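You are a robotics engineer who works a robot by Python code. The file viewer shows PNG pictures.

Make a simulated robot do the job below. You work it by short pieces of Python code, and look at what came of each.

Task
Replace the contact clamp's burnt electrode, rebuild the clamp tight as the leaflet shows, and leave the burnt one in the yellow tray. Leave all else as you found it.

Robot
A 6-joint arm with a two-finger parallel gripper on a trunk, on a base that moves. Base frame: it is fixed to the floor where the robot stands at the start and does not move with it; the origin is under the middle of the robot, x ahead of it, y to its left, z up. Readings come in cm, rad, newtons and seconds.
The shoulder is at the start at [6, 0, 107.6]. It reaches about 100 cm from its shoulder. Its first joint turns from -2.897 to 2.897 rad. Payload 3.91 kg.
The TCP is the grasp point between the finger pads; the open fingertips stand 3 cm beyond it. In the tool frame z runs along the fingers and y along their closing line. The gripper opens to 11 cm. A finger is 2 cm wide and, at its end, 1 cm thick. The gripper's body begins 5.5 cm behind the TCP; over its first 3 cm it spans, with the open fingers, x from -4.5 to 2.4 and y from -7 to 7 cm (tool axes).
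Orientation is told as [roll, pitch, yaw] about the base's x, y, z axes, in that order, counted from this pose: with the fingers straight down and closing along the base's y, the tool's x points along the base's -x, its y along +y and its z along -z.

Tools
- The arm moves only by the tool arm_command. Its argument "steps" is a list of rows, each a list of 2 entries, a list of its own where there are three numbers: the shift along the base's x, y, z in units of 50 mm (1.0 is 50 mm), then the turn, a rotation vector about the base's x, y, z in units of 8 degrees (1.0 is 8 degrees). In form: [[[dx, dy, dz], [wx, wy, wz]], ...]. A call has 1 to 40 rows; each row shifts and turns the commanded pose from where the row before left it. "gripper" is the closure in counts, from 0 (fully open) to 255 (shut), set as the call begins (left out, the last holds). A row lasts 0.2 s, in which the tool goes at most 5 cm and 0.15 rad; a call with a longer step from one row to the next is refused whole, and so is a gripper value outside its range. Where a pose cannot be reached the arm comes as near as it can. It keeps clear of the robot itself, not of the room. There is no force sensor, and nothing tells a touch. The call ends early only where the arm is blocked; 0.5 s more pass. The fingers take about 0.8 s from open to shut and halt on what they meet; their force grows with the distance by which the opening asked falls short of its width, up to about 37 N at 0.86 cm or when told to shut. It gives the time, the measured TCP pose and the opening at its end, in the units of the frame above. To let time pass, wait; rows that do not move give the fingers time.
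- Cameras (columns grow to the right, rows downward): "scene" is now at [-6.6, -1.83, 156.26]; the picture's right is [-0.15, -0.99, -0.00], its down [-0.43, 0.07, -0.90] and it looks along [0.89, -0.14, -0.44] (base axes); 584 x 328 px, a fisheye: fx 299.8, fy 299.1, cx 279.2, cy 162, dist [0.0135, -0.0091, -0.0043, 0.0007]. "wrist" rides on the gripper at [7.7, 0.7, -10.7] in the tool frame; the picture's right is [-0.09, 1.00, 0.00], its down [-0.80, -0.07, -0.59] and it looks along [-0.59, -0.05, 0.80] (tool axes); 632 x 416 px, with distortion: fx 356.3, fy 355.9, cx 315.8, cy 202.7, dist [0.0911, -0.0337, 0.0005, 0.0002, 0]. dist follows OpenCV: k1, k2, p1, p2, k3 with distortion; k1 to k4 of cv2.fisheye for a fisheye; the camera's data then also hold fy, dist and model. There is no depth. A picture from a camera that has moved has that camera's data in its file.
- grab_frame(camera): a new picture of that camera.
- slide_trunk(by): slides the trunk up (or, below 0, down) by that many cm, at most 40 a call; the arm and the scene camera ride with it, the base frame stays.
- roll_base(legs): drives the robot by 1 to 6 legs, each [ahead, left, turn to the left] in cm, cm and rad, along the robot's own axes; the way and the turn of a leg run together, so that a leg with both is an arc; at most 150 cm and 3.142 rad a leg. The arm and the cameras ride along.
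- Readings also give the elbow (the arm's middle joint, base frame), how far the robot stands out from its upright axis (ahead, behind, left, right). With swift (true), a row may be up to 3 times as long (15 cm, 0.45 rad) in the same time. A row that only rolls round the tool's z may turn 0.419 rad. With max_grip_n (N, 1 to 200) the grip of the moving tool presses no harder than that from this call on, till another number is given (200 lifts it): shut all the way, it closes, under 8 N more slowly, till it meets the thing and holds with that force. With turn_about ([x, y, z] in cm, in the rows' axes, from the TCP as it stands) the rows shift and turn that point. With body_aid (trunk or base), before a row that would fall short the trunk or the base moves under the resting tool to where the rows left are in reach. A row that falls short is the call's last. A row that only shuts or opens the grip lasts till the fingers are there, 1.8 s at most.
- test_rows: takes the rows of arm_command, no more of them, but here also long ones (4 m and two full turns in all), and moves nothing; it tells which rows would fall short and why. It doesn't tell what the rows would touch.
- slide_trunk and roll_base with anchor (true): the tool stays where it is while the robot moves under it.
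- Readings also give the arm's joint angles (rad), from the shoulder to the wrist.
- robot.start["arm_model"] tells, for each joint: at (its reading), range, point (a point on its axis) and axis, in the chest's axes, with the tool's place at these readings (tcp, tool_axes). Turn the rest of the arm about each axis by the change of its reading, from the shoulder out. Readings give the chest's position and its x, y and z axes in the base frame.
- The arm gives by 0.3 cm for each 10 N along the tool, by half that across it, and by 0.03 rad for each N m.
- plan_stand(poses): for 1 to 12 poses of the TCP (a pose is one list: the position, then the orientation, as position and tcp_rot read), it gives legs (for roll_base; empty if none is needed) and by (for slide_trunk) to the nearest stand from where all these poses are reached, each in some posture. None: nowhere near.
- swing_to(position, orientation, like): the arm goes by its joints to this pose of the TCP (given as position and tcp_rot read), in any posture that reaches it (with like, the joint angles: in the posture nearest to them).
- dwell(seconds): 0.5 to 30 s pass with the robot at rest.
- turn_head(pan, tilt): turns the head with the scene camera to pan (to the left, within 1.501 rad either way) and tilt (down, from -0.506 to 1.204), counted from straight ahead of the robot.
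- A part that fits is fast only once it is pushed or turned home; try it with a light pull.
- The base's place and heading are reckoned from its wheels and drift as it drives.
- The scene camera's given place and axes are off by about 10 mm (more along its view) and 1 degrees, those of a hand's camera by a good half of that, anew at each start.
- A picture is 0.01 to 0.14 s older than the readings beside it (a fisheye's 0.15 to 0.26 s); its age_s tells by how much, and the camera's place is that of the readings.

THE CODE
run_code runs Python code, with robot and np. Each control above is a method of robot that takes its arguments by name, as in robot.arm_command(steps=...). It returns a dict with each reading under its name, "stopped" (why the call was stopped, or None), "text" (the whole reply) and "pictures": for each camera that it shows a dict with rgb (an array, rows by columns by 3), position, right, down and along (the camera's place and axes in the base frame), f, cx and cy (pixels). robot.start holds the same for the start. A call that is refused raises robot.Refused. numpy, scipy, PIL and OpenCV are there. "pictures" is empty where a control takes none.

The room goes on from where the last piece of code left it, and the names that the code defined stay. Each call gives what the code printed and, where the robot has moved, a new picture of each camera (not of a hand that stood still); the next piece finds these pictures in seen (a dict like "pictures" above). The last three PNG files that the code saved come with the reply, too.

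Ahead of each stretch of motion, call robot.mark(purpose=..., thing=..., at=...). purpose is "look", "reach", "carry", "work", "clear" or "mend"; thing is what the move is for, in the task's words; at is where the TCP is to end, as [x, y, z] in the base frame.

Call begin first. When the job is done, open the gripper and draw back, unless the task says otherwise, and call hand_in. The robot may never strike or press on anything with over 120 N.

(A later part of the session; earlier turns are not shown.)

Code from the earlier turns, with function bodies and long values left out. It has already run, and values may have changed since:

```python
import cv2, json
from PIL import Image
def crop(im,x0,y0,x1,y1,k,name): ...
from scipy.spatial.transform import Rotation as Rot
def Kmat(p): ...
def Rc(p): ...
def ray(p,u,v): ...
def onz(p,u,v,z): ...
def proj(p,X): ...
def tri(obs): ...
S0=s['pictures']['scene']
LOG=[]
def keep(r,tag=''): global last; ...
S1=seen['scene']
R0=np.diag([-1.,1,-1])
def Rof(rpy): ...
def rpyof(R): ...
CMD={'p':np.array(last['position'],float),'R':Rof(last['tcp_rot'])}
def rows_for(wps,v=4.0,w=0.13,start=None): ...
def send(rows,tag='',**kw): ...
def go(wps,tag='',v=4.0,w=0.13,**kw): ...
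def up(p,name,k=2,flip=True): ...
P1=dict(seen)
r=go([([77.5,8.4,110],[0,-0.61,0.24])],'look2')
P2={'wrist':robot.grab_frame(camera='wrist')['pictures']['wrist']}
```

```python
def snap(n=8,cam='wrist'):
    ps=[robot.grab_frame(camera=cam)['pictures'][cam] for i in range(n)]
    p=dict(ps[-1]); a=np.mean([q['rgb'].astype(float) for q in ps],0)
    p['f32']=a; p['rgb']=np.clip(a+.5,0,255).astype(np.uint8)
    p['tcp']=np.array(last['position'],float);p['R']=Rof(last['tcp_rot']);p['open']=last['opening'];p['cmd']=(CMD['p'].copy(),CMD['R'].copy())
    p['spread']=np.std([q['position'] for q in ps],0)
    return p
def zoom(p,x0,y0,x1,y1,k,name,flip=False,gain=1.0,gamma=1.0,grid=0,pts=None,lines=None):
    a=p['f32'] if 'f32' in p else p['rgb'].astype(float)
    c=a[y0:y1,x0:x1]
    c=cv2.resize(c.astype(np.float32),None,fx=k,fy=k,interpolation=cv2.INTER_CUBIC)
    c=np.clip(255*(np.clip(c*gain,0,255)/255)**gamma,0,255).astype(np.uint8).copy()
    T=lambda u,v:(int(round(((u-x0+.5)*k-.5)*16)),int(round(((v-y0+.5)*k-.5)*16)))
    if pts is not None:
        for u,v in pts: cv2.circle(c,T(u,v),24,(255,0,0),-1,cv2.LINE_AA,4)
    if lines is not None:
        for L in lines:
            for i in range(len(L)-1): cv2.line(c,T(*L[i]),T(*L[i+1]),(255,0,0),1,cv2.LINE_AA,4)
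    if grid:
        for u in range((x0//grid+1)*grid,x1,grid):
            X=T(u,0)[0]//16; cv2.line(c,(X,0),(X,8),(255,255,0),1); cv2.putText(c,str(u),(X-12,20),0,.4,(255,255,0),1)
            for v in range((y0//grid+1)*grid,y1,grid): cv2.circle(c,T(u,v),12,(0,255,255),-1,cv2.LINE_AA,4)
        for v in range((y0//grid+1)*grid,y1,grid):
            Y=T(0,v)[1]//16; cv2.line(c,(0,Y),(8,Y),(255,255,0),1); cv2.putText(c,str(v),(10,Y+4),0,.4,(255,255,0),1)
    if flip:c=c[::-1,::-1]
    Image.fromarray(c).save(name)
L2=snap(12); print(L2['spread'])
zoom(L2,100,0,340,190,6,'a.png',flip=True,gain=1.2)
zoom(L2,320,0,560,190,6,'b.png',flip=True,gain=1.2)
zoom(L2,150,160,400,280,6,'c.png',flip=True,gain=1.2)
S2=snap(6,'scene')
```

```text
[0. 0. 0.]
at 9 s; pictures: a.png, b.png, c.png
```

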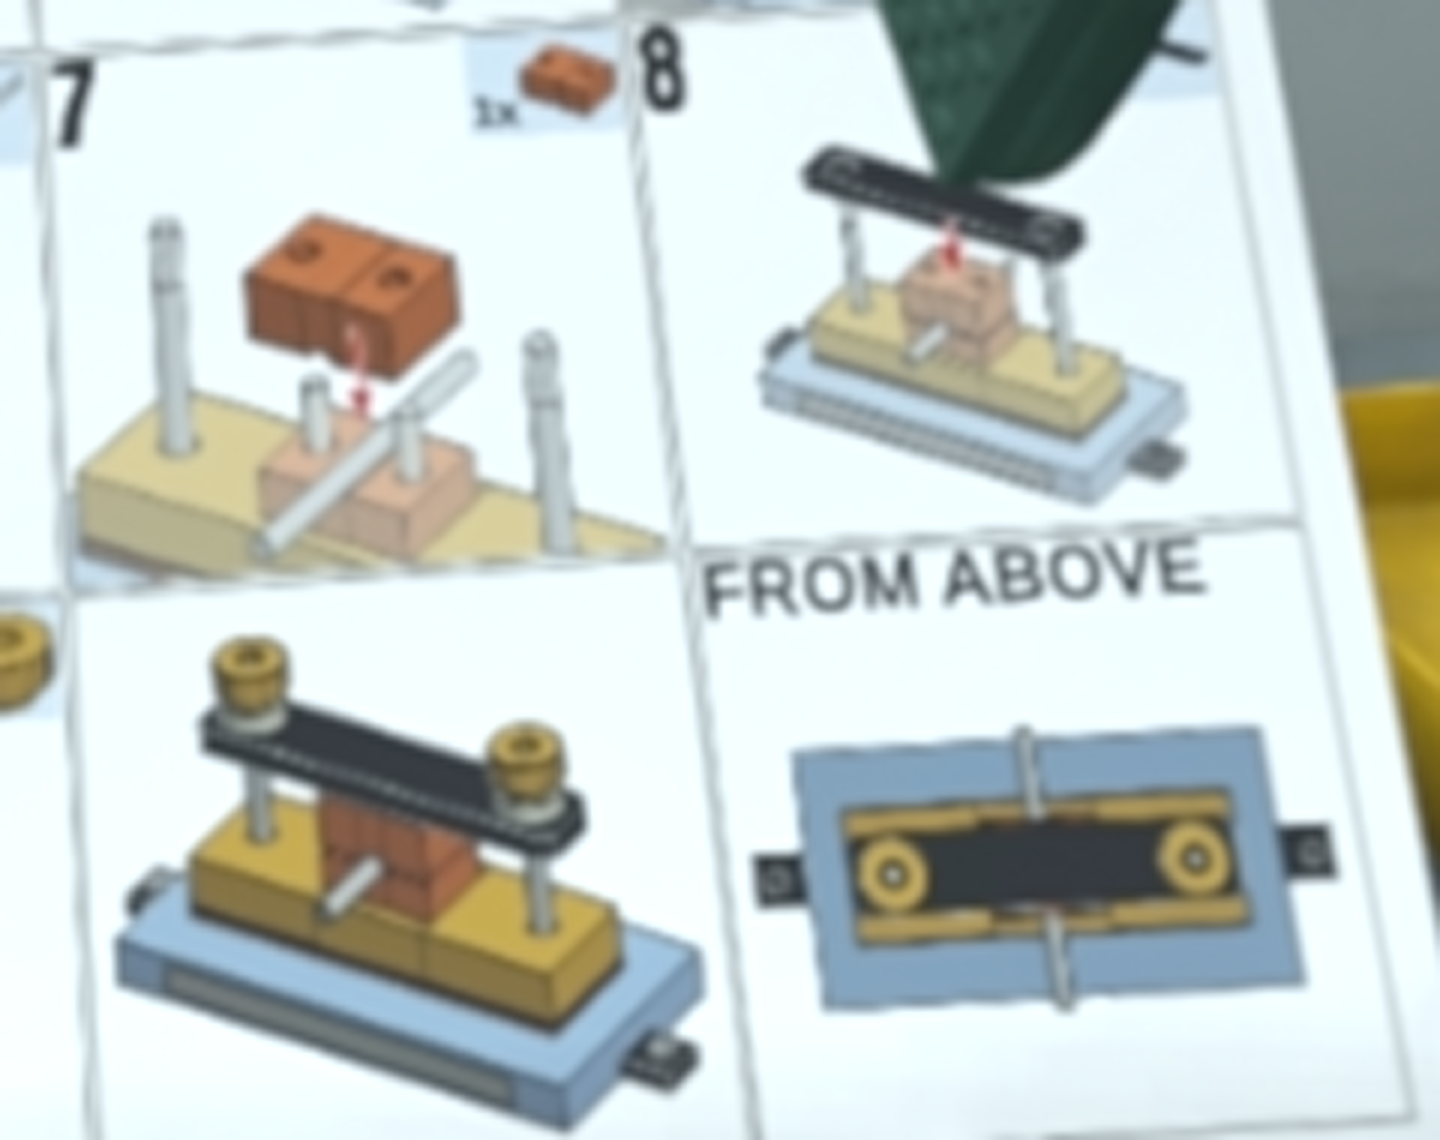

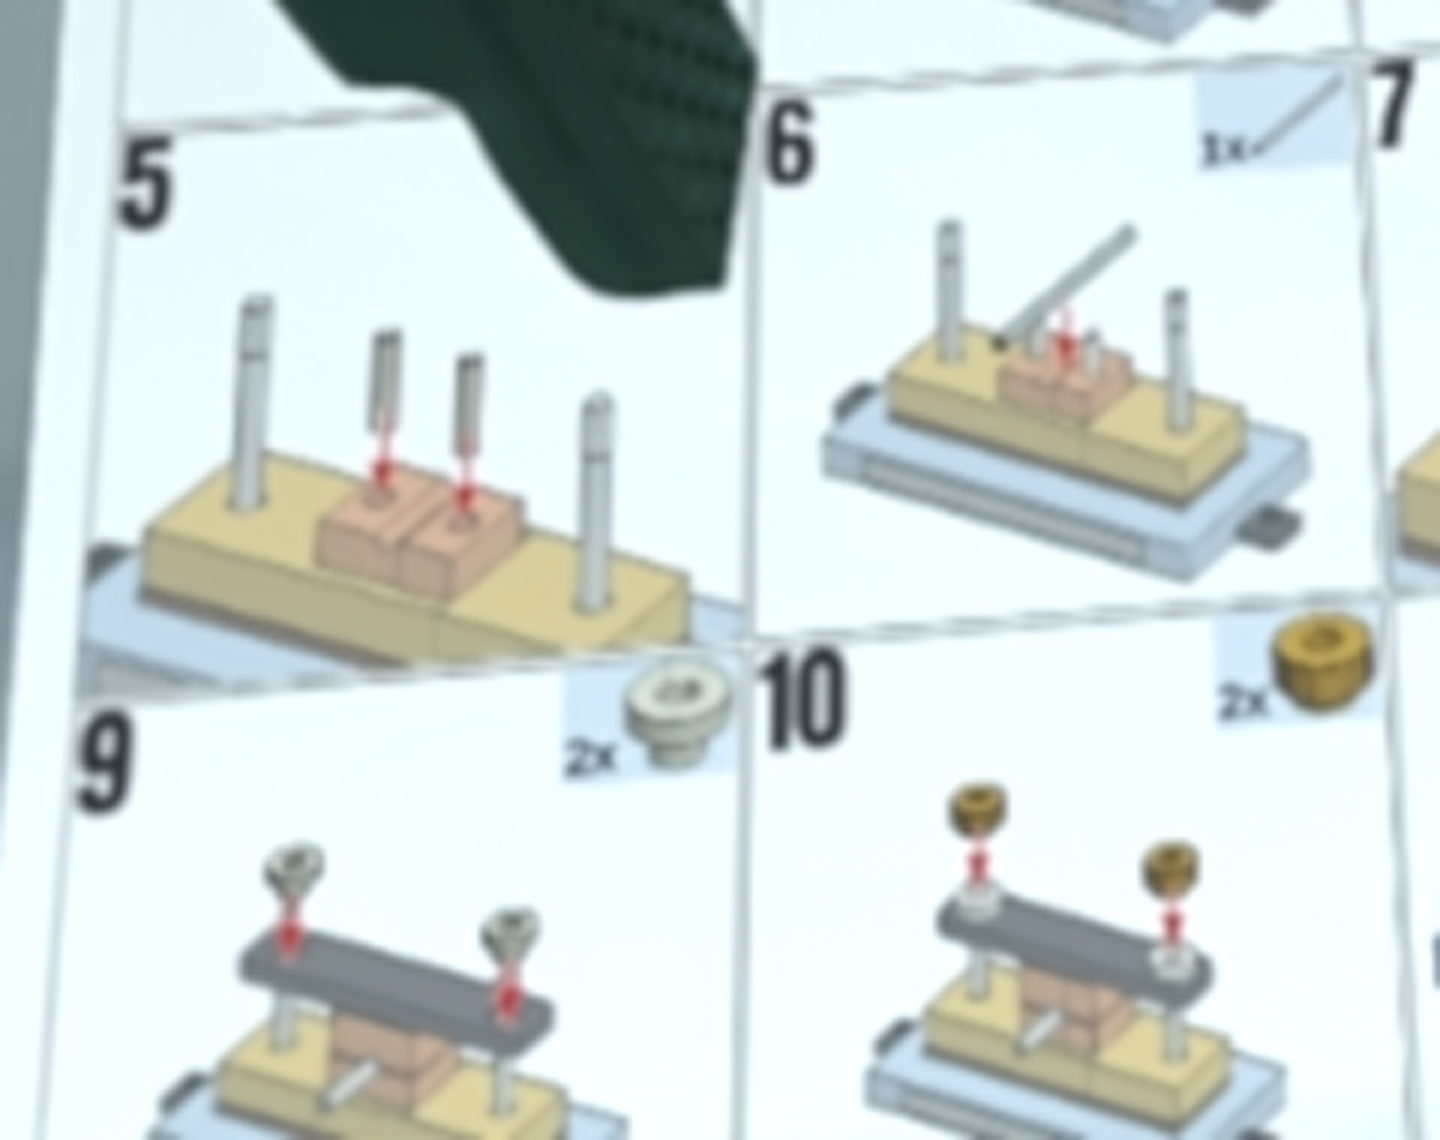

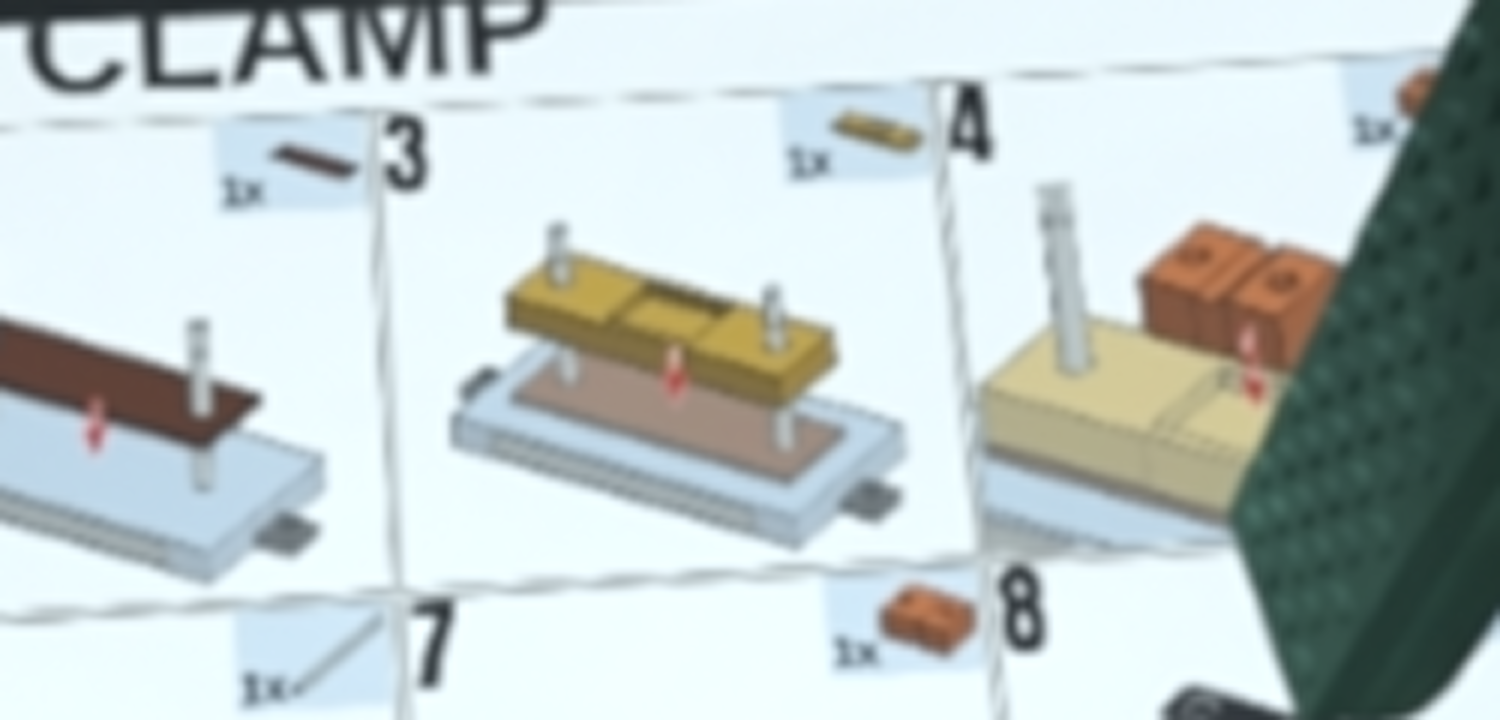

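```python
W2=P1['wrist']
zoom(W2,300,100,530,250,6,'a.png',grid=20)
zoom(S2,270,90,370,230,8,'b.png',grid=10)
print('nutR',tri([(W2,372.5,228),(S1,312,139),(S0,277.8,209.5)]))
print('nutL',tri([(S1,262.8,139),(S0,238.3,217.3)]))
print('base corner FL',tri([(W2,511,124),(S1,250.7,180.5),(S0,234.2,255.5)]))
```

```text
nutR (array([ 79.6 , -14.5 ,  95.49]), [array([-0.2, -3.1]), array([ 0.4, -0.1]), array([-0.6, -0.8])])
nutL (array([75.91, -0.63, 95.88]), [array([0. , 0.1]), array([-0. , -0.1])])
base corner FL (array([69.96,  2.13, 84.13]), [array([-1.4, -4.1]), array([-0.1, -1. ]), array([-0.5, -0.5])])
at 9 s; pictures: a.png, b.png
```

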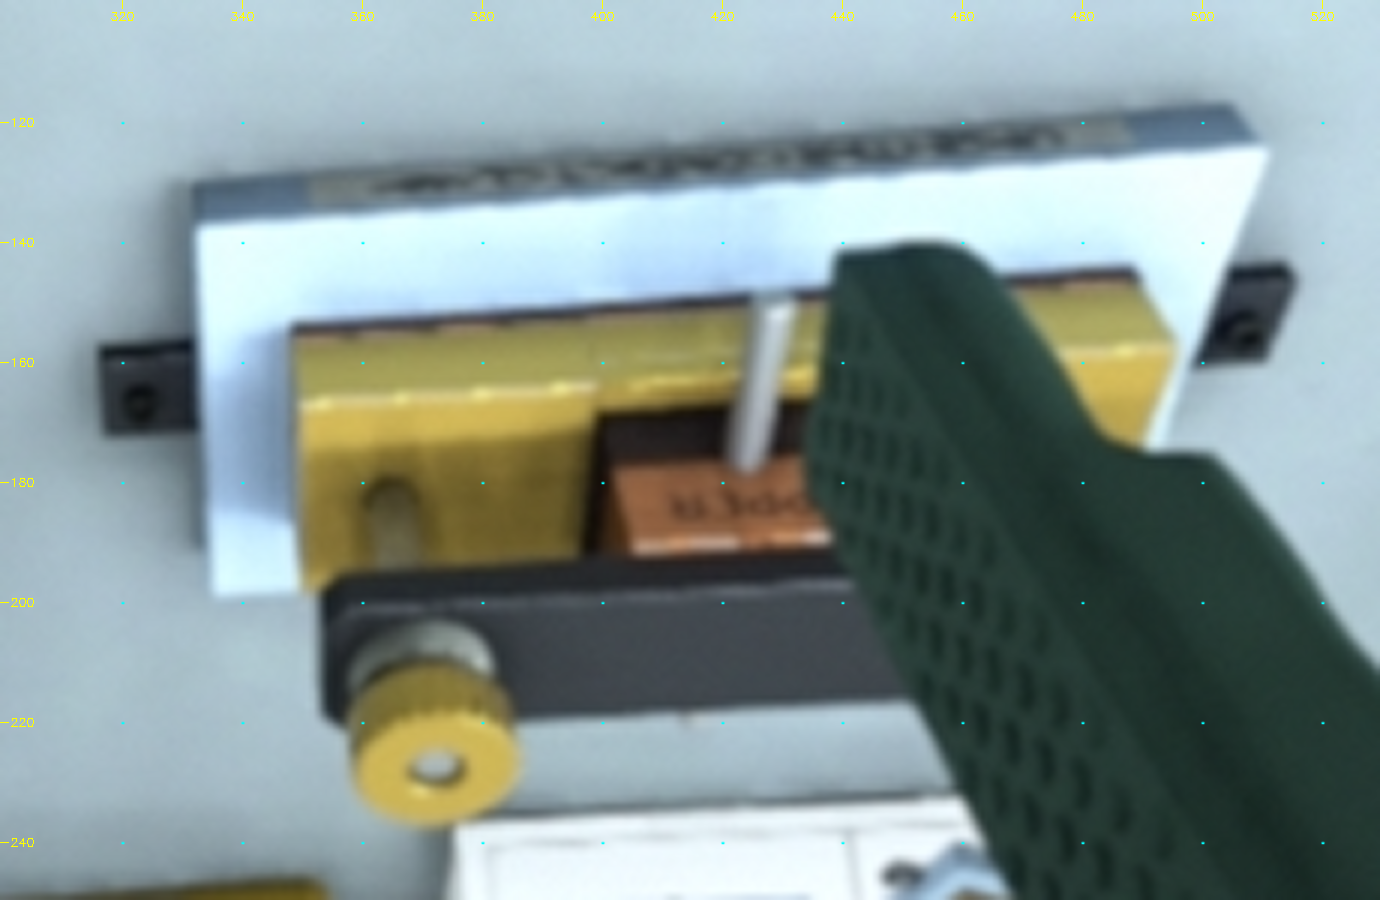

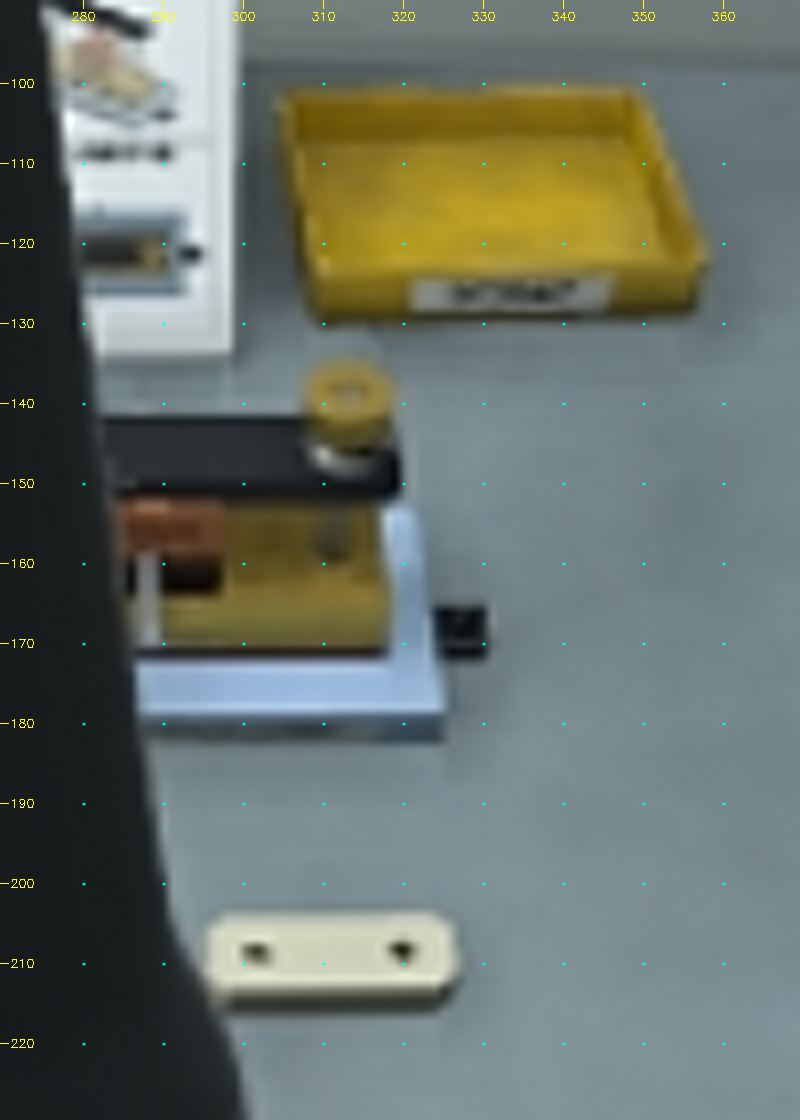

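```python
robot.mark(purpose="reach",thing="left thumb nut",at=[72,-3,106])
r=go([([72,-3,106],[0,0,0.24])],'in1')
V={}
V['a']=snap(8)
up(V['a'],'a.png',k=2.5,flip=False)
```

```text
in1 t 10.7 pos [71.84, -2.89, 106.01] rot [-0.001, 0.001, 0.24] open 11.0 stop None q [-0.211, 0.501, 0.0, 1.555, -0.002, 1.087, 0.197]
   err [-0.16  0.11  0.01] [-0.001, 0.001, 0.0]
at 11 s; pictures: scene, wrist, a.png
```

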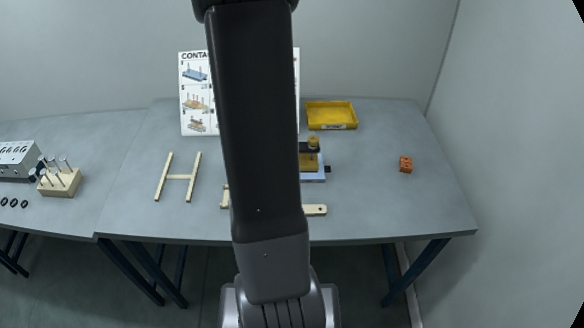

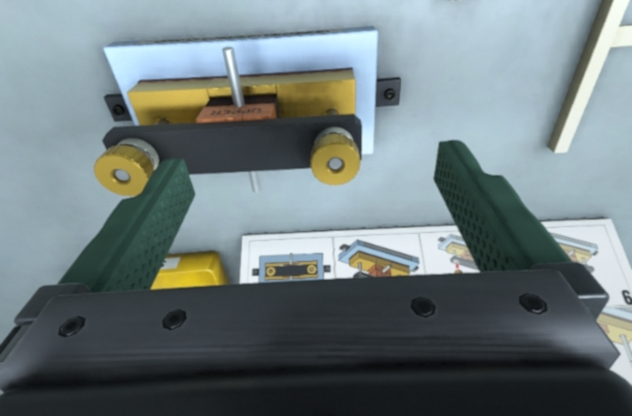

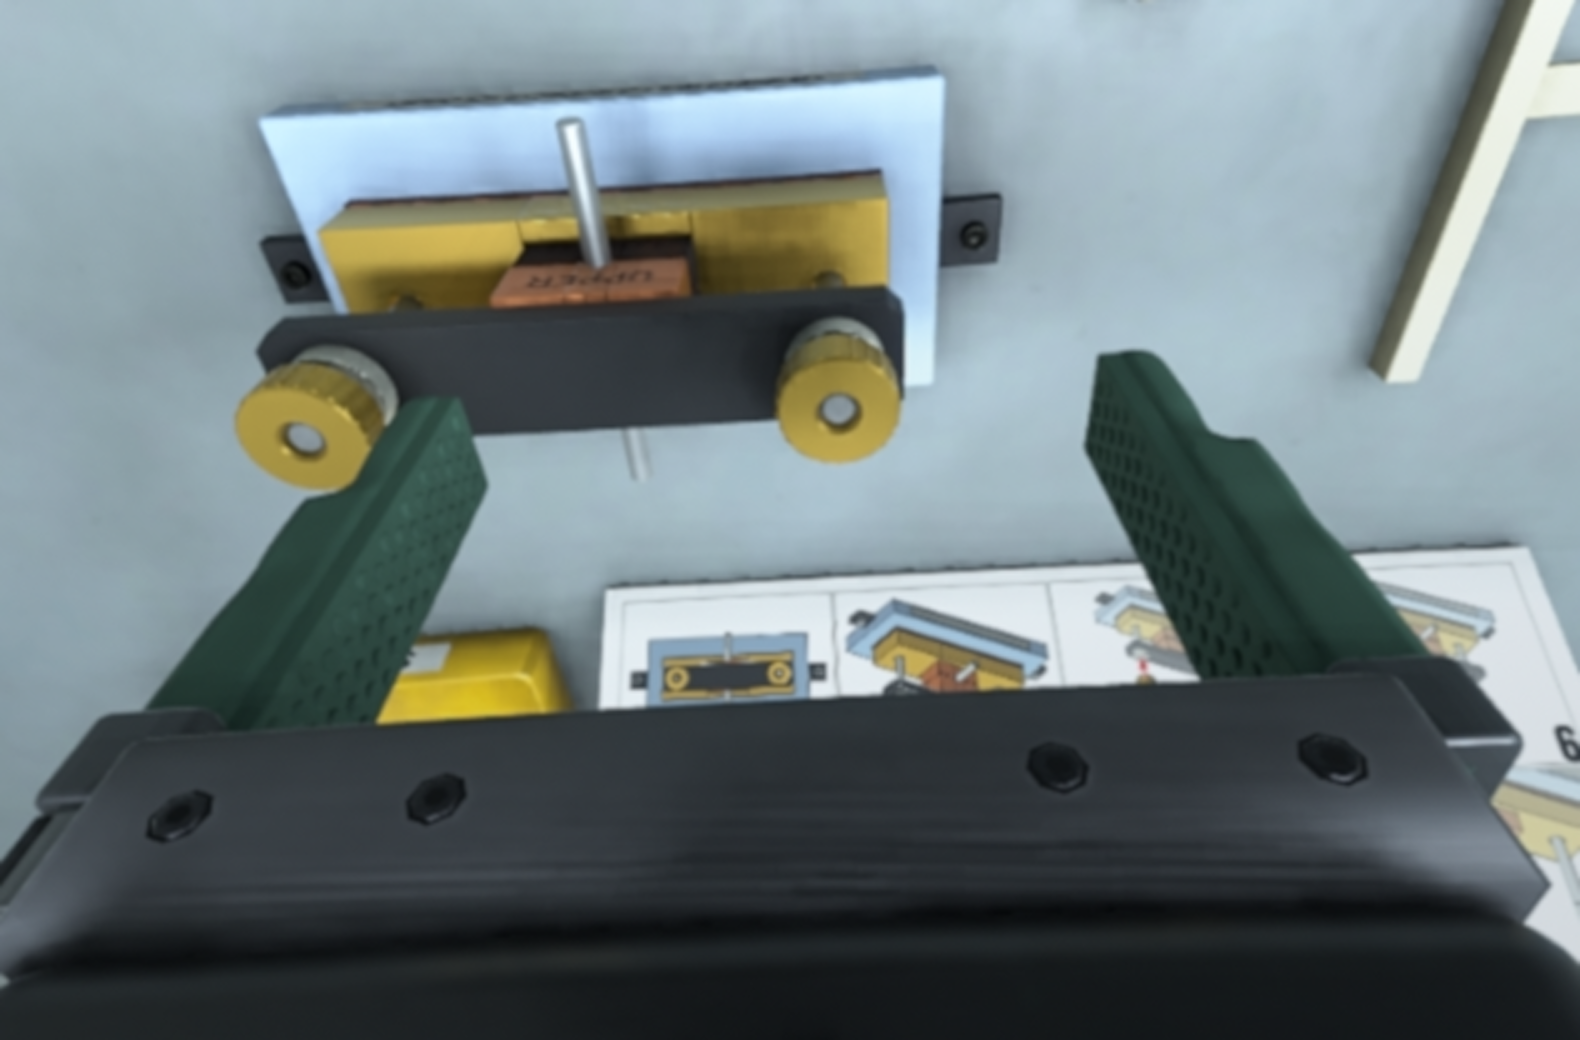

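```python
a=V['a']
W2['tcp']=np.array(LOG[2][1]['position']);W2['R']=Rof(LOG[2][1]['tcp_rot']);W2['open']=11
for p in (W2,L2,a):
    print('cam in tool',np.round(p['R'].T@(p['position']-p['tcp']),3).tolist(),np.round(p['R'].T@Rc(p),4).tolist())
print(tri([(W2,372.5,228),(a,121,175)]))
print(tri([(W2,511,124),(a,377.5,29.5)]))
print(tri([(W2,332,137),(a,103.5,47.5)]))
print(onz(a,335,164,95.5))
def tool2w(p,X): return p['tcp']+np.atleast_2d(X)@p['R'].T
Ls=[]
for sg in (1,-1):
    y=5.5*sg
    Ls.append(proj(a,tool2w(a,[[1,y,-4],[1,y,3],[-1,y,3],[-1,y,-4]])))
zoom(a,120,130,220,260,8,'a.png',lines=Ls,gamma=.6,grid=10)
zoom(a,420,120,520,250,8,'b.png',lines=Ls,gamma=.6,grid=10)
```

```text
cam in tool [7.754, 0.701, -10.82] [[-0.0872, -0.8016, -0.5916], [0.9961, -0.0697, -0.0523], [0.0007, -0.594, 0.8046]]
cam in tool [7.743, 0.637, -10.843] [[-0.088, -0.8011, -0.5921], [0.9961, -0.0707, -0.0524], [0.0001, -0.5943, 0.8042]]
cam in tool [7.773, 0.746, -10.693] [[-0.0885, -0.802, -0.5908], [0.9961, -0.0708, -0.0531], [0.0008, -0.5931, 0.8052]]
(array([ 78.71, -14.78,  96.57]), [array([ 0.6, -1.6]), array([-1.4,  2.7])])
(array([69.41,  1.47, 85.86]), [array([ 1.6, -1.2]), array([-2. ,  2.2])])
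(array([ 74.27, -19.84,  85.54]), [array([ 0.7, -1.2]), array([-1.,  2.])])
[76.1  -0.89 95.5 ]
at 11 s; pictures: a.png, b.png
```

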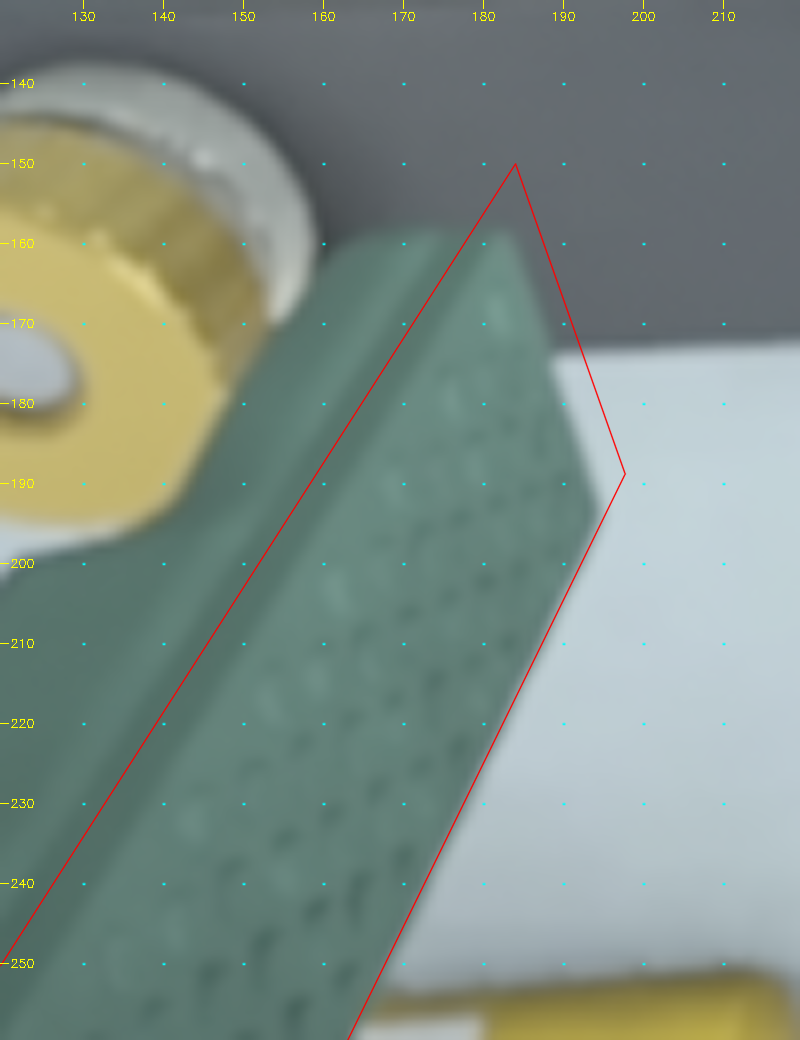

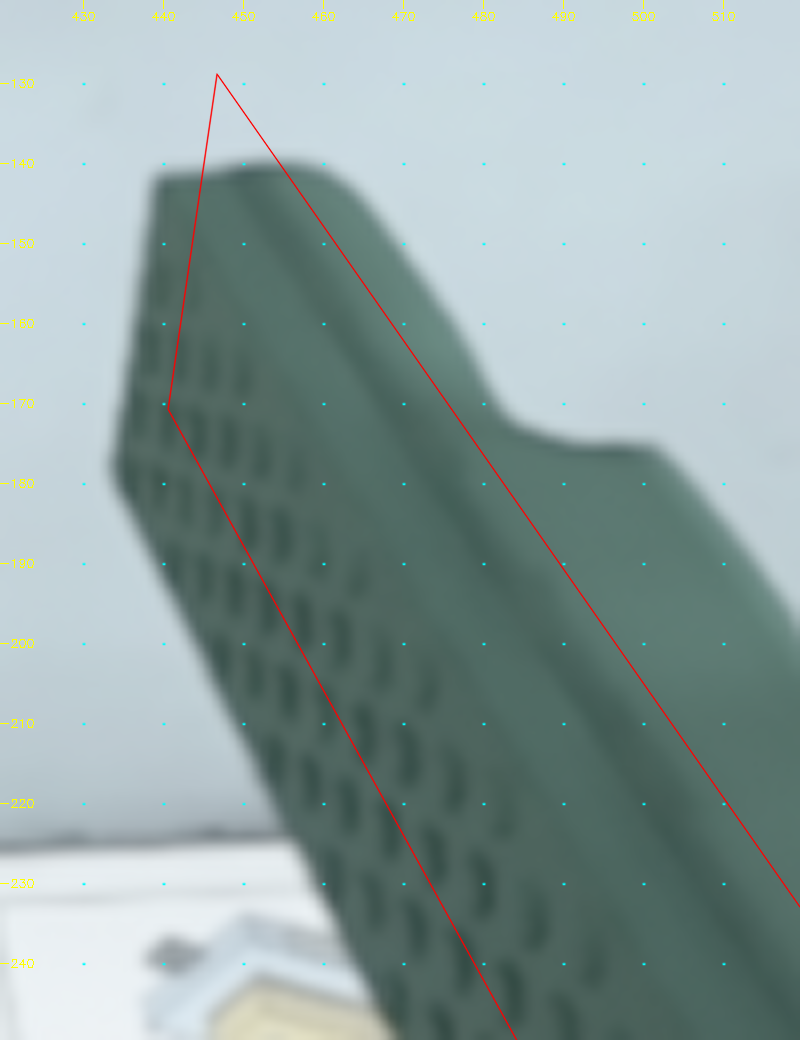

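```python
def cnt(w): return int(round(255*(1-w/11.)))
robot.mark(purpose="reach",thing="left thumb nut",at=[76,-0.9,101.5])
r=go([([75,-1.6,104],[0,0,-1.15])],'in2',w=0.145,gripper=cnt(8))
V['b']=snap(8)
r=go([([76,-0.9,101.5],[0,0,-2.55])],'in3',w=0.145,gripper=cnt(5.5))
V['c']=snap(8)
up(V['b'],'a.png',k=2.5,flip=False);up(V['c'],'b.png',k=2.5,flip=False)
print(r['text'])
```

```text
in2 t 13.1 pos [74.96, -1.47, 103.82] rot [-0.008, -0.003, -1.154] open 7.99 stop None q [-0.208, 0.597, 0.0, 1.468, -0.002, 1.082, 1.588]
   err [-0.04  0.13 -0.18] [-0.006, 0.006, -0.004]
in3 t 15.5 pos [76.02, -0.81, 101.64] rot [0.001, 0.001, -2.556] open 5.5 stop None q [-0.211, 0.649, 0.0, 1.459, 0.0, 1.03, 2.99]
   err [0.02 0.09 0.14] [-0.0, -0.001, -0.006]
t: 15.5
position: [76.02, -0.81, 101.64]
tcp_rot: [0.001, 0.001, -2.556]
opening: 5.5
joint angles: [-0.211, 0.649, 0.0, 1.459, 0.0, 1.03, 2.99]
elbow: [47.38, -7.02, 144.96]
joints allow a turn about the tool's z of: [0.0, -5.934]
trunk travel left (down, up): [-49.1, 4.9]
robot x, y, heading: [21.43, -17.16, 0.222]
stands out: [66.8, 28.0, 28.0, 28.0]
chest position: [21.76, -17.54, 107.59]
chest axes: [[0.975, 0.2221, -0.0012], [-0.2221, 0.975, -0.0003], [0.0011, 0.0005, 1.0]]
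head pan, tilt: [-0.002, 0.799]
at 15 s; pictures: scene, wrist, a.png, b.png
```

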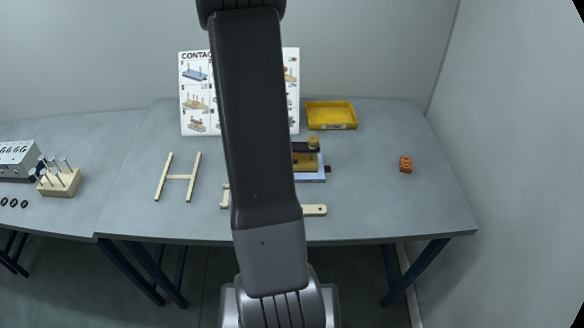

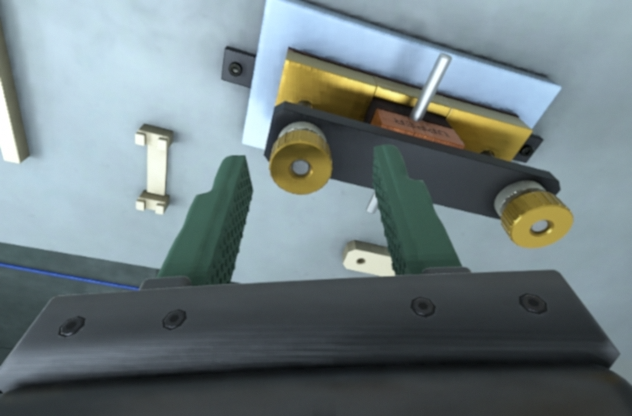

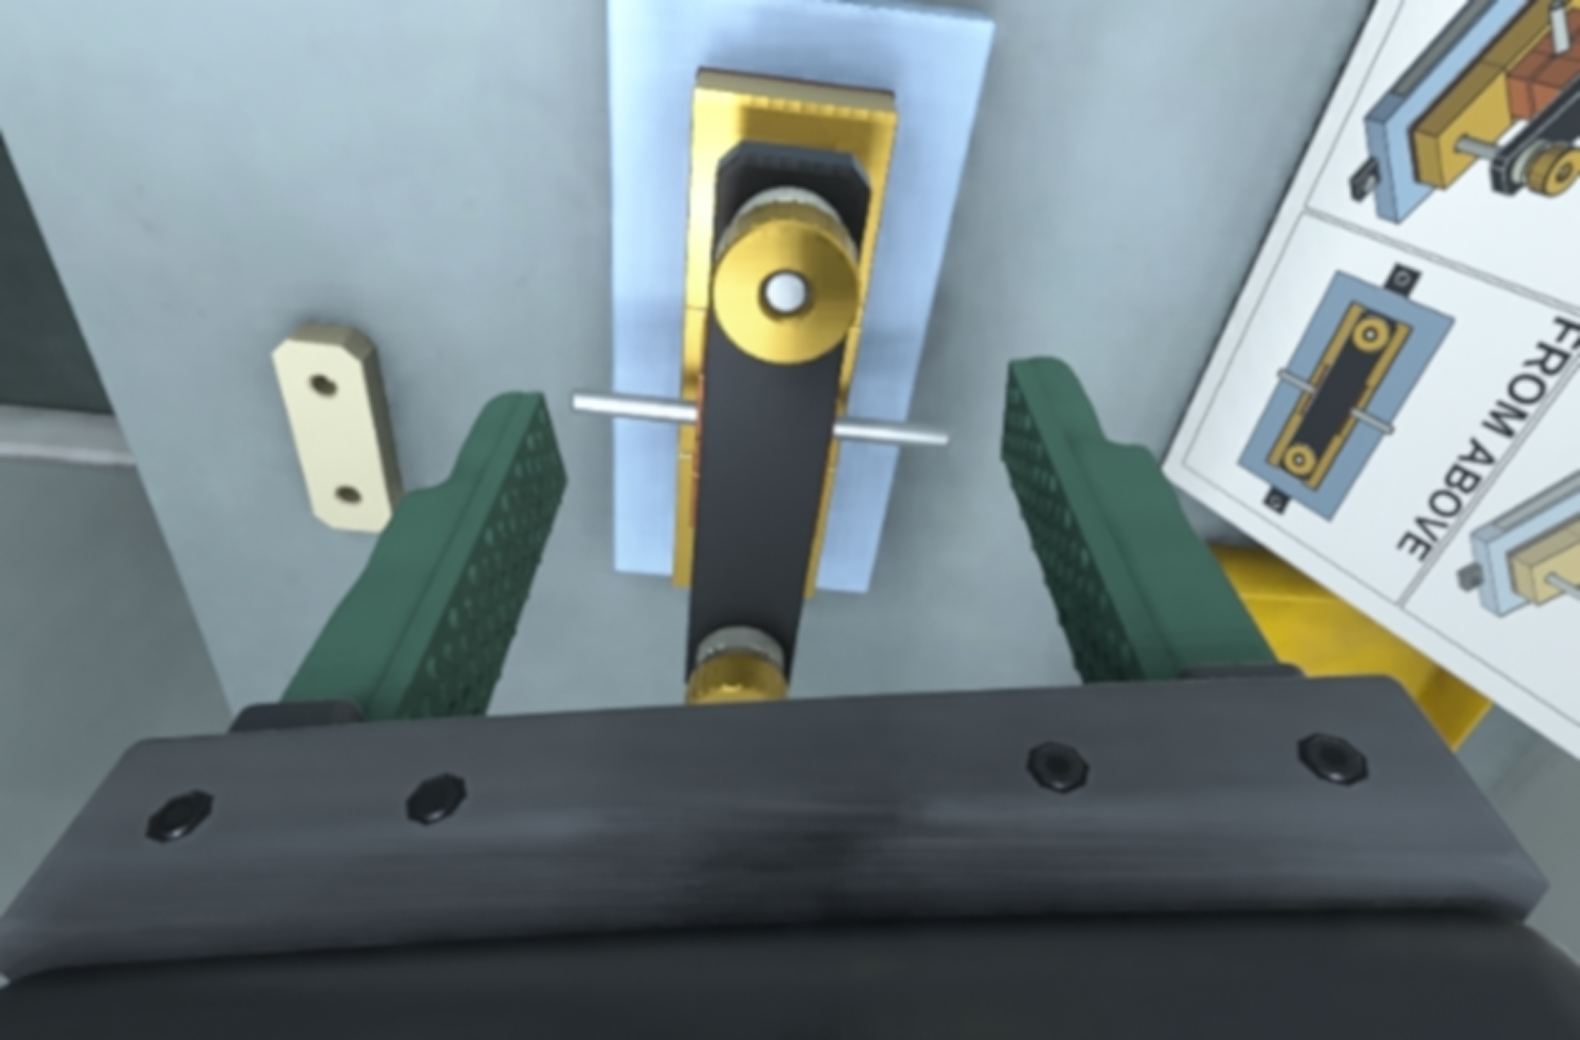

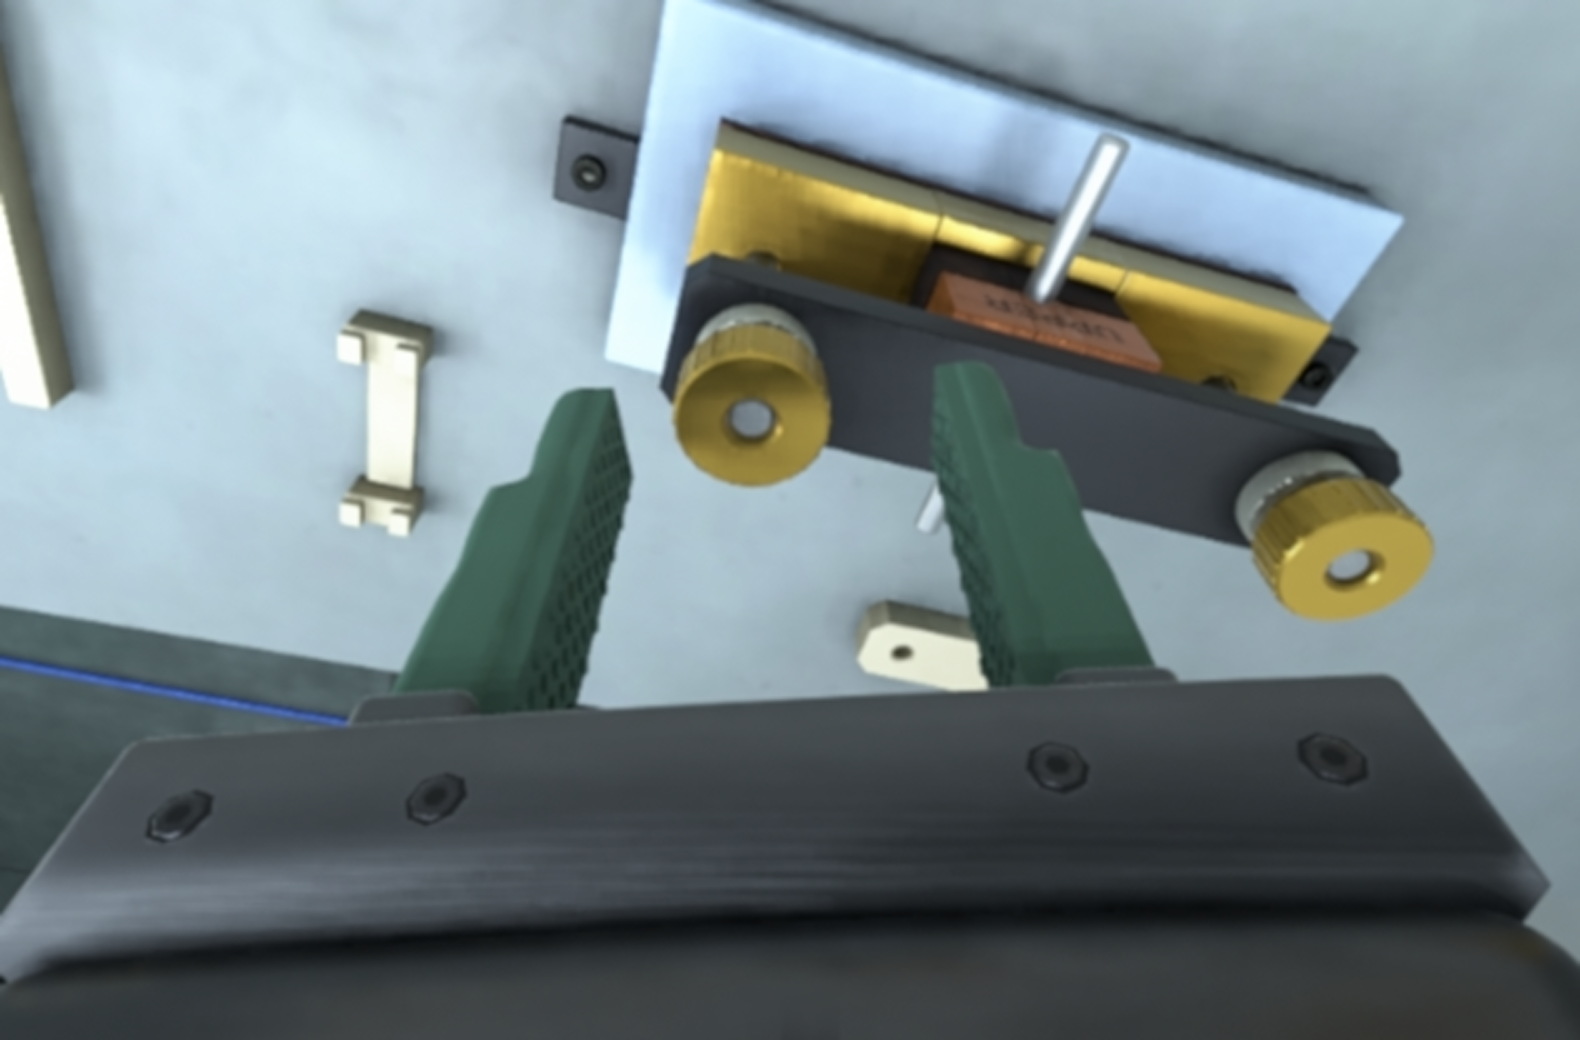

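```python
from scipy.optimize import least_squares
from scipy.ndimage import map_coordinates, gaussian_filter
V['w']=W2; W2['f32']=W2['rgb'].astype(float)
allv=[W2,L2,V['a'],V['b'],V['c']]
tN=np.mean([p['R'].T@(p['position']-p['tcp']) for p in allv],0)
RN=Rot.from_matrix(np.array([p['R'].T@Rc(p) for p in allv])).mean().as_matrix()
print(tN,RN)
for p in allv: print(np.round(p['R'].T@(p['position']-p['tcp'])-tN,3).tolist(),np.round(Rot.from_matrix(p['R'].T@Rc(p)@RN.T).as_rotvec(),4).tolist())
def fuse(p):
    R2=Rc(p)@RN.T; Rm=Rot.from_matrix(np.array([R2,p['R']])).mean().as_matrix()
    p['Rf']=Rm; p['pf']=(p['tcp']+p['position']-Rm@tN)/2
for p in allv: fuse(p)
FX,FY,CX,CY=356.3,355.9,315.8,202.7; DD=[0.0911,-0.0337,0.0005,0.0002]
def pcam(c):
    x=c[:,0]/c[:,2];y=c[:,1]/c[:,2];r2=x*x+y*y;k=1+DD[0]*r2+DD[1]*r2*r2
    return np.stack([FX*(x*k+2*DD[2]*x*y+DD[3]*(r2+2*x*x))+CX,FY*(y*k+DD[2]*(r2+2*y*y)+2*DD[3]*x*y)+CY],1)
def rv(v): return Rot.from_rotvec(v).as_matrix()
def ptool(X,he): return pcam((np.atleast_2d(X)-(tN+he[:3]))@(rv(he[3:6])@RN))
def tpose(p,d): return p['pf']+d[:3], rv(d[3:6])@p['Rf']
def pworld(p,X,he,d=np.zeros(6)):
    t,R=tpose(p,d); return ptool((np.atleast_2d(X)-t)@R,he)
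def Rz(a): return rv([0,0,a])
class Par:
    def __init__(s): s.v={};s.pr={}
    def add(s,k,val,sig=None):
        s.v[k]=np.array(val,float)
        if sig is not None: s.pr[k]=(np.array(val,float),np.array(sig,float))
    def solve(s,fun,keys,loss='soft_l1',fs=1.0):
        sz=[s.v[k].size for k in keys]
        def un(x):
            d=dict(s.v);i=0
            for k,n in zip(keys,sz): d[k]=x[i:i+n].reshape(s.v[k].shape);i+=n
            return d
        def f(x):
            d=un(x); r=np.ravel(fun(d))
            if loss: r=np.sign(r)*fs*np.sqrt(np.log1p((r/fs)**2))
            return np.concatenate([r]+[np.ravel((d[k]-s.pr[k][0])/s.pr[k][1]) for k in keys if k in s.pr])
        o=least_squares(f,np.concatenate([s.v[k].ravel() for k in keys]),x_scale='jac',method='lm')
        s.v=un(o.x)
        try: s.sd=un(np.sqrt(np.diag(np.linalg.pinv(o.jac.T@o.jac))))
        except Exception: pass
        return o
M=Par()
M.add('he',np.zeros(6),[.4,.4,.4,.01,.01,.01])
for k in 'abcw': M.add('d'+k,np.zeros(6),[.04,.04,.04,.0015,.0015,.0015])
M.add('C',[77.5,-7.7,0.24]); M.add('base',[5.5,11,85]); M.add('brass',[3,9,87.5]); M.add('bro',[0,0,0],[.1,.1,.01])
M.add('nutL',[0,7,96]);M.add('nutR',[0,-7,96])
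def c2w(d,X): 
    C=d['C']; return np.atleast_2d(X)@Rz(C[2]).T+[C[0],C[1],0]
def feat(d,n):
    if n in('nutL','nutR'): return c2w(d,d[n])[0]
    b,c=n.split('_'); sx=-1 if c[0]=='F' else 1; sy=1 if c[1]=='L' else -1
    return c2w(d,d[b]*[sx,sy,1])[0]
q=lambda x,y:(x/2.5-.3,y/2.5-.3)
OBS={'a':dict(nutL=q(838,406),nutR=q(305,435),base_FL=q(943,75),base_FR=q(260,119),base_BL=q(934,384),brass_FL=q(887,197),brass_FR=q(319,229)),
'b':dict(nutL=q(786,292),base_BL=q(994,20),base_FR=q(615,571),base_BR=q(867,592),brass_FL=q(694,86),brass_BL=q(896,112),brass_FR=q(673,586),brass_BR=q(813,598)),
'c':dict(nutL=q(752,420),nutR=q(1355,567),base_FL=q(606,358),base_BR=q(1403,218),brass_BL=q(716,150),brass_BR=q(1331,324)),
'w':dict(base_FL=(511,124),base_FR=(332,137),base_BR=(335,198.5),brass_FR=(349.5,167),brass_FL=(495.5,157.5),nutR=(372.3,227.5))}
def fpts(d): return np.concatenate([pworld(V[k],[feat(d,n) for n in o],d['he'],d['d'+k])-np.array(list(o.values())) for k,o in OBS.items()])/0.6
o=M.solve(fpts,['he','da','db','dc','dw','C','base','brass','nutL','nutR'],fs=3)
np.set_printoptions(precision=3)
for k in M.v: print(k,M.v[k],M.sd[k])
print(fpts(M.v).T*.6); print(feat(M.v,'nutL'),feat(M.v,'nutR'))
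```

```text
[  7.77   0.72 -10.79] [[-0.09 -0.8  -0.59]
 [ 1.   -0.07 -0.05]
 [ 0.   -0.59  0.8 ]]
[-0.018, -0.015, -0.027] [0.0002, 0.0001, -0.0002]
[-0.03, -0.079, -0.049] [-0.0004, -0.0005, 0.0007]
[0.001, 0.03, 0.101] [0.0002, 0.0011, 0.0012]
[0.03, 0.051, -0.126] [-0.0009, -0.0003, 0.0021]
[0.017, 0.013, 0.102] [0.0008, -0.0004, -0.0039]
he [ 0.354  0.057  0.109 -0.003  0.007 -0.015] [0.086 0.066 0.388 0.002 0.003 0.004]
da [-0.026  0.006  0.025 -0.     0.001 -0.   ] [0.036 0.036 0.035 0.001 0.001 0.001]
db [ 0.005 -0.048 -0.011 -0.001 -0.001  0.001] [0.032 0.033 0.036 0.001 0.001 0.001]
dc [ 0.02   0.027 -0.025  0.001 -0.    -0.001] [0.037 0.037 0.035 0.001 0.001 0.001]
dw [ 0.001  0.015  0.011  0.    -0.     0.001] [0.04  0.039 0.038 0.001 0.001 0.001]
C [76.427 -7.638  0.233] [0.034 0.039 0.004]
base [ 5.42  10.933 85.432] [0.03  0.049 0.387]
brass [ 2.736  8.925 88.322] [0.022 0.041 0.382]
bro [0. 0. 0.] [0. 0. 0.]
nutL [-0.001  6.956 96.446] [0.028 0.039 0.377]
nutR [-0.01  -6.969 96.425] [0.034 0.051 0.378]
[[ 0.392 -0.659  0.502  0.024 -0.513  0.39  -0.028 -0.414 -0.076  0.467  0.146  0.015 -0.105  0.22  -0.038  0.575 -0.452 -0.308  0.232 -0.249 -0.062
  -0.258  0.056 -0.209  0.168  0.474  0.153]
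 [ 0.34   0.234  0.058 -0.371 -0.612 -0.314  0.3   -0.286  0.317 -0.147  0.109  0.651  0.194 -0.162 -0.202 -0.043 -0.322  0.03  -0.124 -0.585  0.586
  -0.025  0.299  0.351 -0.094 -0.454  0.249]]
[74.819 -0.87  96.446] [ 78.027 -14.42   96.425]
at 15 s; pictures: none, as the robot has not moved
```

```python
def seg(A,B,n=12,t0=.08,t1=.92):
    t=np.linspace(t0,t1,n)[:,None]; A=np.array(A,float);B=np.array(B,float)
    P=A+(B-A)*t; return P,P+(B-A)/np.linalg.norm(B-A)*.01
def arc(c,r,a0=0,a1=360,n=36):
    t=np.radians(np.linspace(a0,a1,n,endpoint=(a1-a0)%360!=0))
    f=lambda t:np.array(c,float)+r*np.stack([np.cos(t),np.sin(t),0*t],1)
    return f(t),f(t+.01)
def gimg(p):
    if 'g' not in p: p['g']=[gaussian_filter(p['f32'][...,i],.5) for i in range(3)]
    return p['g']
def findedge(p,uv,uv2,rng=2.5,thr=4):
    t=uv2-uv;t/=np.linalg.norm(t,axis=1)[:,None];n=np.stack([-t[:,1],t[:,0]],1)
    ss=np.arange(-rng-1,rng+1.01,.25);G=gimg(p);prof=0
    for k in(-1,0,1):
        xy=uv[:,None]+n[:,None]*ss[None,:,None]+k*t[:,None]
        prof=prof+np.stack([map_coordinates(g,[xy[...,1],xy[...,0]],order=1,mode='nearest') for g in G],-1)/3
    g=np.linalg.norm(prof[:,4:]-prof[:,:-4],axis=-1);s2=ss[2:-2]
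    i=g.argmax(1);ok=(i>1)&(i<len(s2)-2)&(g.max(1)>thr*1.7)&(uv[:,0]>3)&(uv[:,0]<628)&(uv[:,1]>3)&(uv[:,1]<412)
    wgt=np.clip(g-.7*g.max(1)[:,None],0,None)*(np.abs(np.arange(len(s2))[None]-i[:,None])<=5)
    off=(wgt*s2).sum(1)/(wgt.sum(1)+1e-9)
    return uv+n*off[:,None],n,ok
def gripmask(p,uv,he):
    """True where a pixel is clear of the gripper (by colour + body line)"""
    if 'gm' not in p:
        f=p['f32'];m=(f[...,1]>f[...,0]*1.22)&(f[...,1]>f[...,2]*1.04)&(f[...,1]<150);m[:130]=False
        m=cv2.morphologyEx(m.astype(np.uint8),cv2.MORPH_OPEN,np.ones((3,3),np.uint8))
        vv,uu=np.mgrid[:416,:632]; m|=(vv>296-(uu-50)*27/505-1).astype(np.uint8)
        p['gm']=cv2.dilate(m,np.ones((9,9),np.uint8))>0
    u=np.clip(np.round(uv[:,0]).astype(int),0,631);v=np.clip(np.round(uv[:,1]).astype(int),0,415)
    return ~p['gm'][v,u]
# curves: name -> function(d) -> (P,P2) ; frame 'w' world or 't' tool
def cw(d,PP): return c2w(d,PP[0]),c2w(d,PP[1])
def boxedge(b,side,t0=.05,t1=.95,n=14,zk=2,off=None):
    def f(d):
        hx,hy=d[b][:2];z=d[b][zk]
        A,B={'F':([-hx,hy,z],[-hx,-hy,z]),'B':([hx,hy,z],[hx,-hy,z]),'L':([-hx,hy,z],[hx,hy,z]),'R':([-hx,-hy,z],[hx,-hy,z])}[side]
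        P,P2=seg(A,B,n,t0,t1)
        if off: o=d[off];P=P@Rz(o[2]).T+[o[0],o[1],0];P2=P2@Rz(o[2]).T+[o[0],o[1],0]
        return cw(d,(P,P2))
    return f
def circ(c,r,a0=0,a1=360,n=30,dz=None): return lambda d:cw(d,arc(d[c]+([0,0,0] if dz is None else [0,0,float(d[dz])]),float(d[r]),a0,a1,n))
def fing(sg,kind,k):
    def f(d):
        y=sg*(V[k]['open']/2+d['fg'][2]);w,zt=d['fg'][:2]
        return seg([w,y,zt],[-w,y,zt],8,.15,.85) if kind=='tip' else seg([-w,y,zt],[-w,y,zt-2.5],8,.1,.9)
    return f
def pv(d,k,fr,P): return ptool(P,d['he']) if fr=='t' else pworld(V[k],P,d['he'],d['d'+k])
def measure(E,rng):
    out=[]
    for k,fr,f in E:
        P,P2=f(M.v);uv=pv(M.v,k,fr,P);uv2=pv(M.v,k,fr,P2)
        m,n,ok=findedge(V[k],uv,uv2,rng)
        if fr!='t' and fr!='h': ok&=gripmask(V[k],uv,M.v['he'])
        out.append((m,n,ok))
    return out
def eres(d,E,ms): return np.concatenate([((pv(d,k,fr,f(d)[0])-m)*n).sum(1)[ok] for (k,fr,f),(m,n,ok) in zip(E,ms)])
def efit(E,keys,rngs=(3,2,1.5),extra=None,sig=.5):
    for rng in rngs:
        ms=measure(E,rng)
        M.solve(lambda d:np.concatenate([eres(d,E,ms)/sig]+([np.ravel(extra(d))] if extra else [])),keys,fs=1.0)
    r=eres(M.v,E,ms);print('n',len(r),'med',np.median(np.abs(r)).round(2),'rms',r.std().round(2))
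    for k in keys: print('  ',k,np.round(M.v[k],4).tolist(),'+-',np.round(M.sd[k],3).tolist())
    return ms
def show(k,E,box,z,name,ms=None,**kw):
    Ls=[pv(M.v,kk,fr,f(M.v)[0]) for kk,fr,f in E if kk==k]
    pts=None if ms is None else np.concatenate([m[ok] for (kk,_,_),(m,n,ok) in zip(E,ms) if kk==k])
    zoom(V[k],*box,z,name,lines=Ls,pts=pts,**kw)
M.add('fg',[.9,3.0,0],[.2,.03,.03])
FO={'a':[(183.5,158.3),(194.6,194),(438.8,141.3),(433.3,178)],'b':[(216.5,156.9),(226.5,191.7),(402.9,143.7),(400.1,181.7)],'c':[(244.5,154.9),(252.5,189.3),(373.3,146.5),(372,183)]}
def ffing(d):
    o=[]
    for k,uv in FO.items():
        y=V[k]['open']/2+d['fg'][2];w,zt=d['fg'][:2]
        o.append((ptool([[w,-y,zt],[-w,-y,zt],[w,y,zt],[-w,y,zt]],d['he'])-uv)/[.7,1.0])
    return np.concatenate(o)
M.solve(lambda d:np.concatenate([fpts(d),ffing(d)]),['he','da','db','dc','dw','C','base','brass','nutL','nutR','fg'],fs=3)
for k in M.v: print(k,M.v[k],M.sd[k])
print(ffing(M.v).T)
```

```text
he [ 0.399  0.103 -0.033 -0.003  0.006 -0.013] [0.06  0.032 0.07  0.001 0.003 0.002]
da [-0.014  0.006  0.028 -0.     0.001 -0.   ] [0.033 0.032 0.035 0.001 0.001 0.001]
db [ 0.005 -0.057 -0.012 -0.001 -0.001  0.001] [0.03  0.031 0.036 0.001 0.001 0.001]
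dc [ 0.013  0.039 -0.027  0.001 -0.    -0.001] [0.035 0.031 0.034 0.001 0.001 0.001]
dw [-0.004  0.012  0.011  0.    -0.     0.001] [0.038 0.038 0.038 0.001 0.001 0.001]
C [76.429 -7.643  0.232] [0.032 0.037 0.003]
base [ 5.431 10.954 85.524] [0.027 0.043 0.131]
brass [ 2.742  8.944 88.416] [0.021 0.035 0.113]
bro [0. 0. 0.] [0. 0. 0.]
nutL [ 0.001  6.97  96.542] [0.028 0.036 0.076]
nutR [-0.007 -6.988 96.53 ] [0.034 0.045 0.085]
fg [0.93 3.   0.02] [0.015 0.03  0.019]
[[-1.722 -0.437  0.321  0.296  0.528  0.003 -0.333 -0.557  1.234  0.806 -0.212  0.334]
 [ 0.305 -0.336  0.064  0.61  -0.373  0.     0.362 -0.897 -0.134  0.768 -0.302 -0.429]]
at 15 s; pictures: none, as the robot has not moved
```

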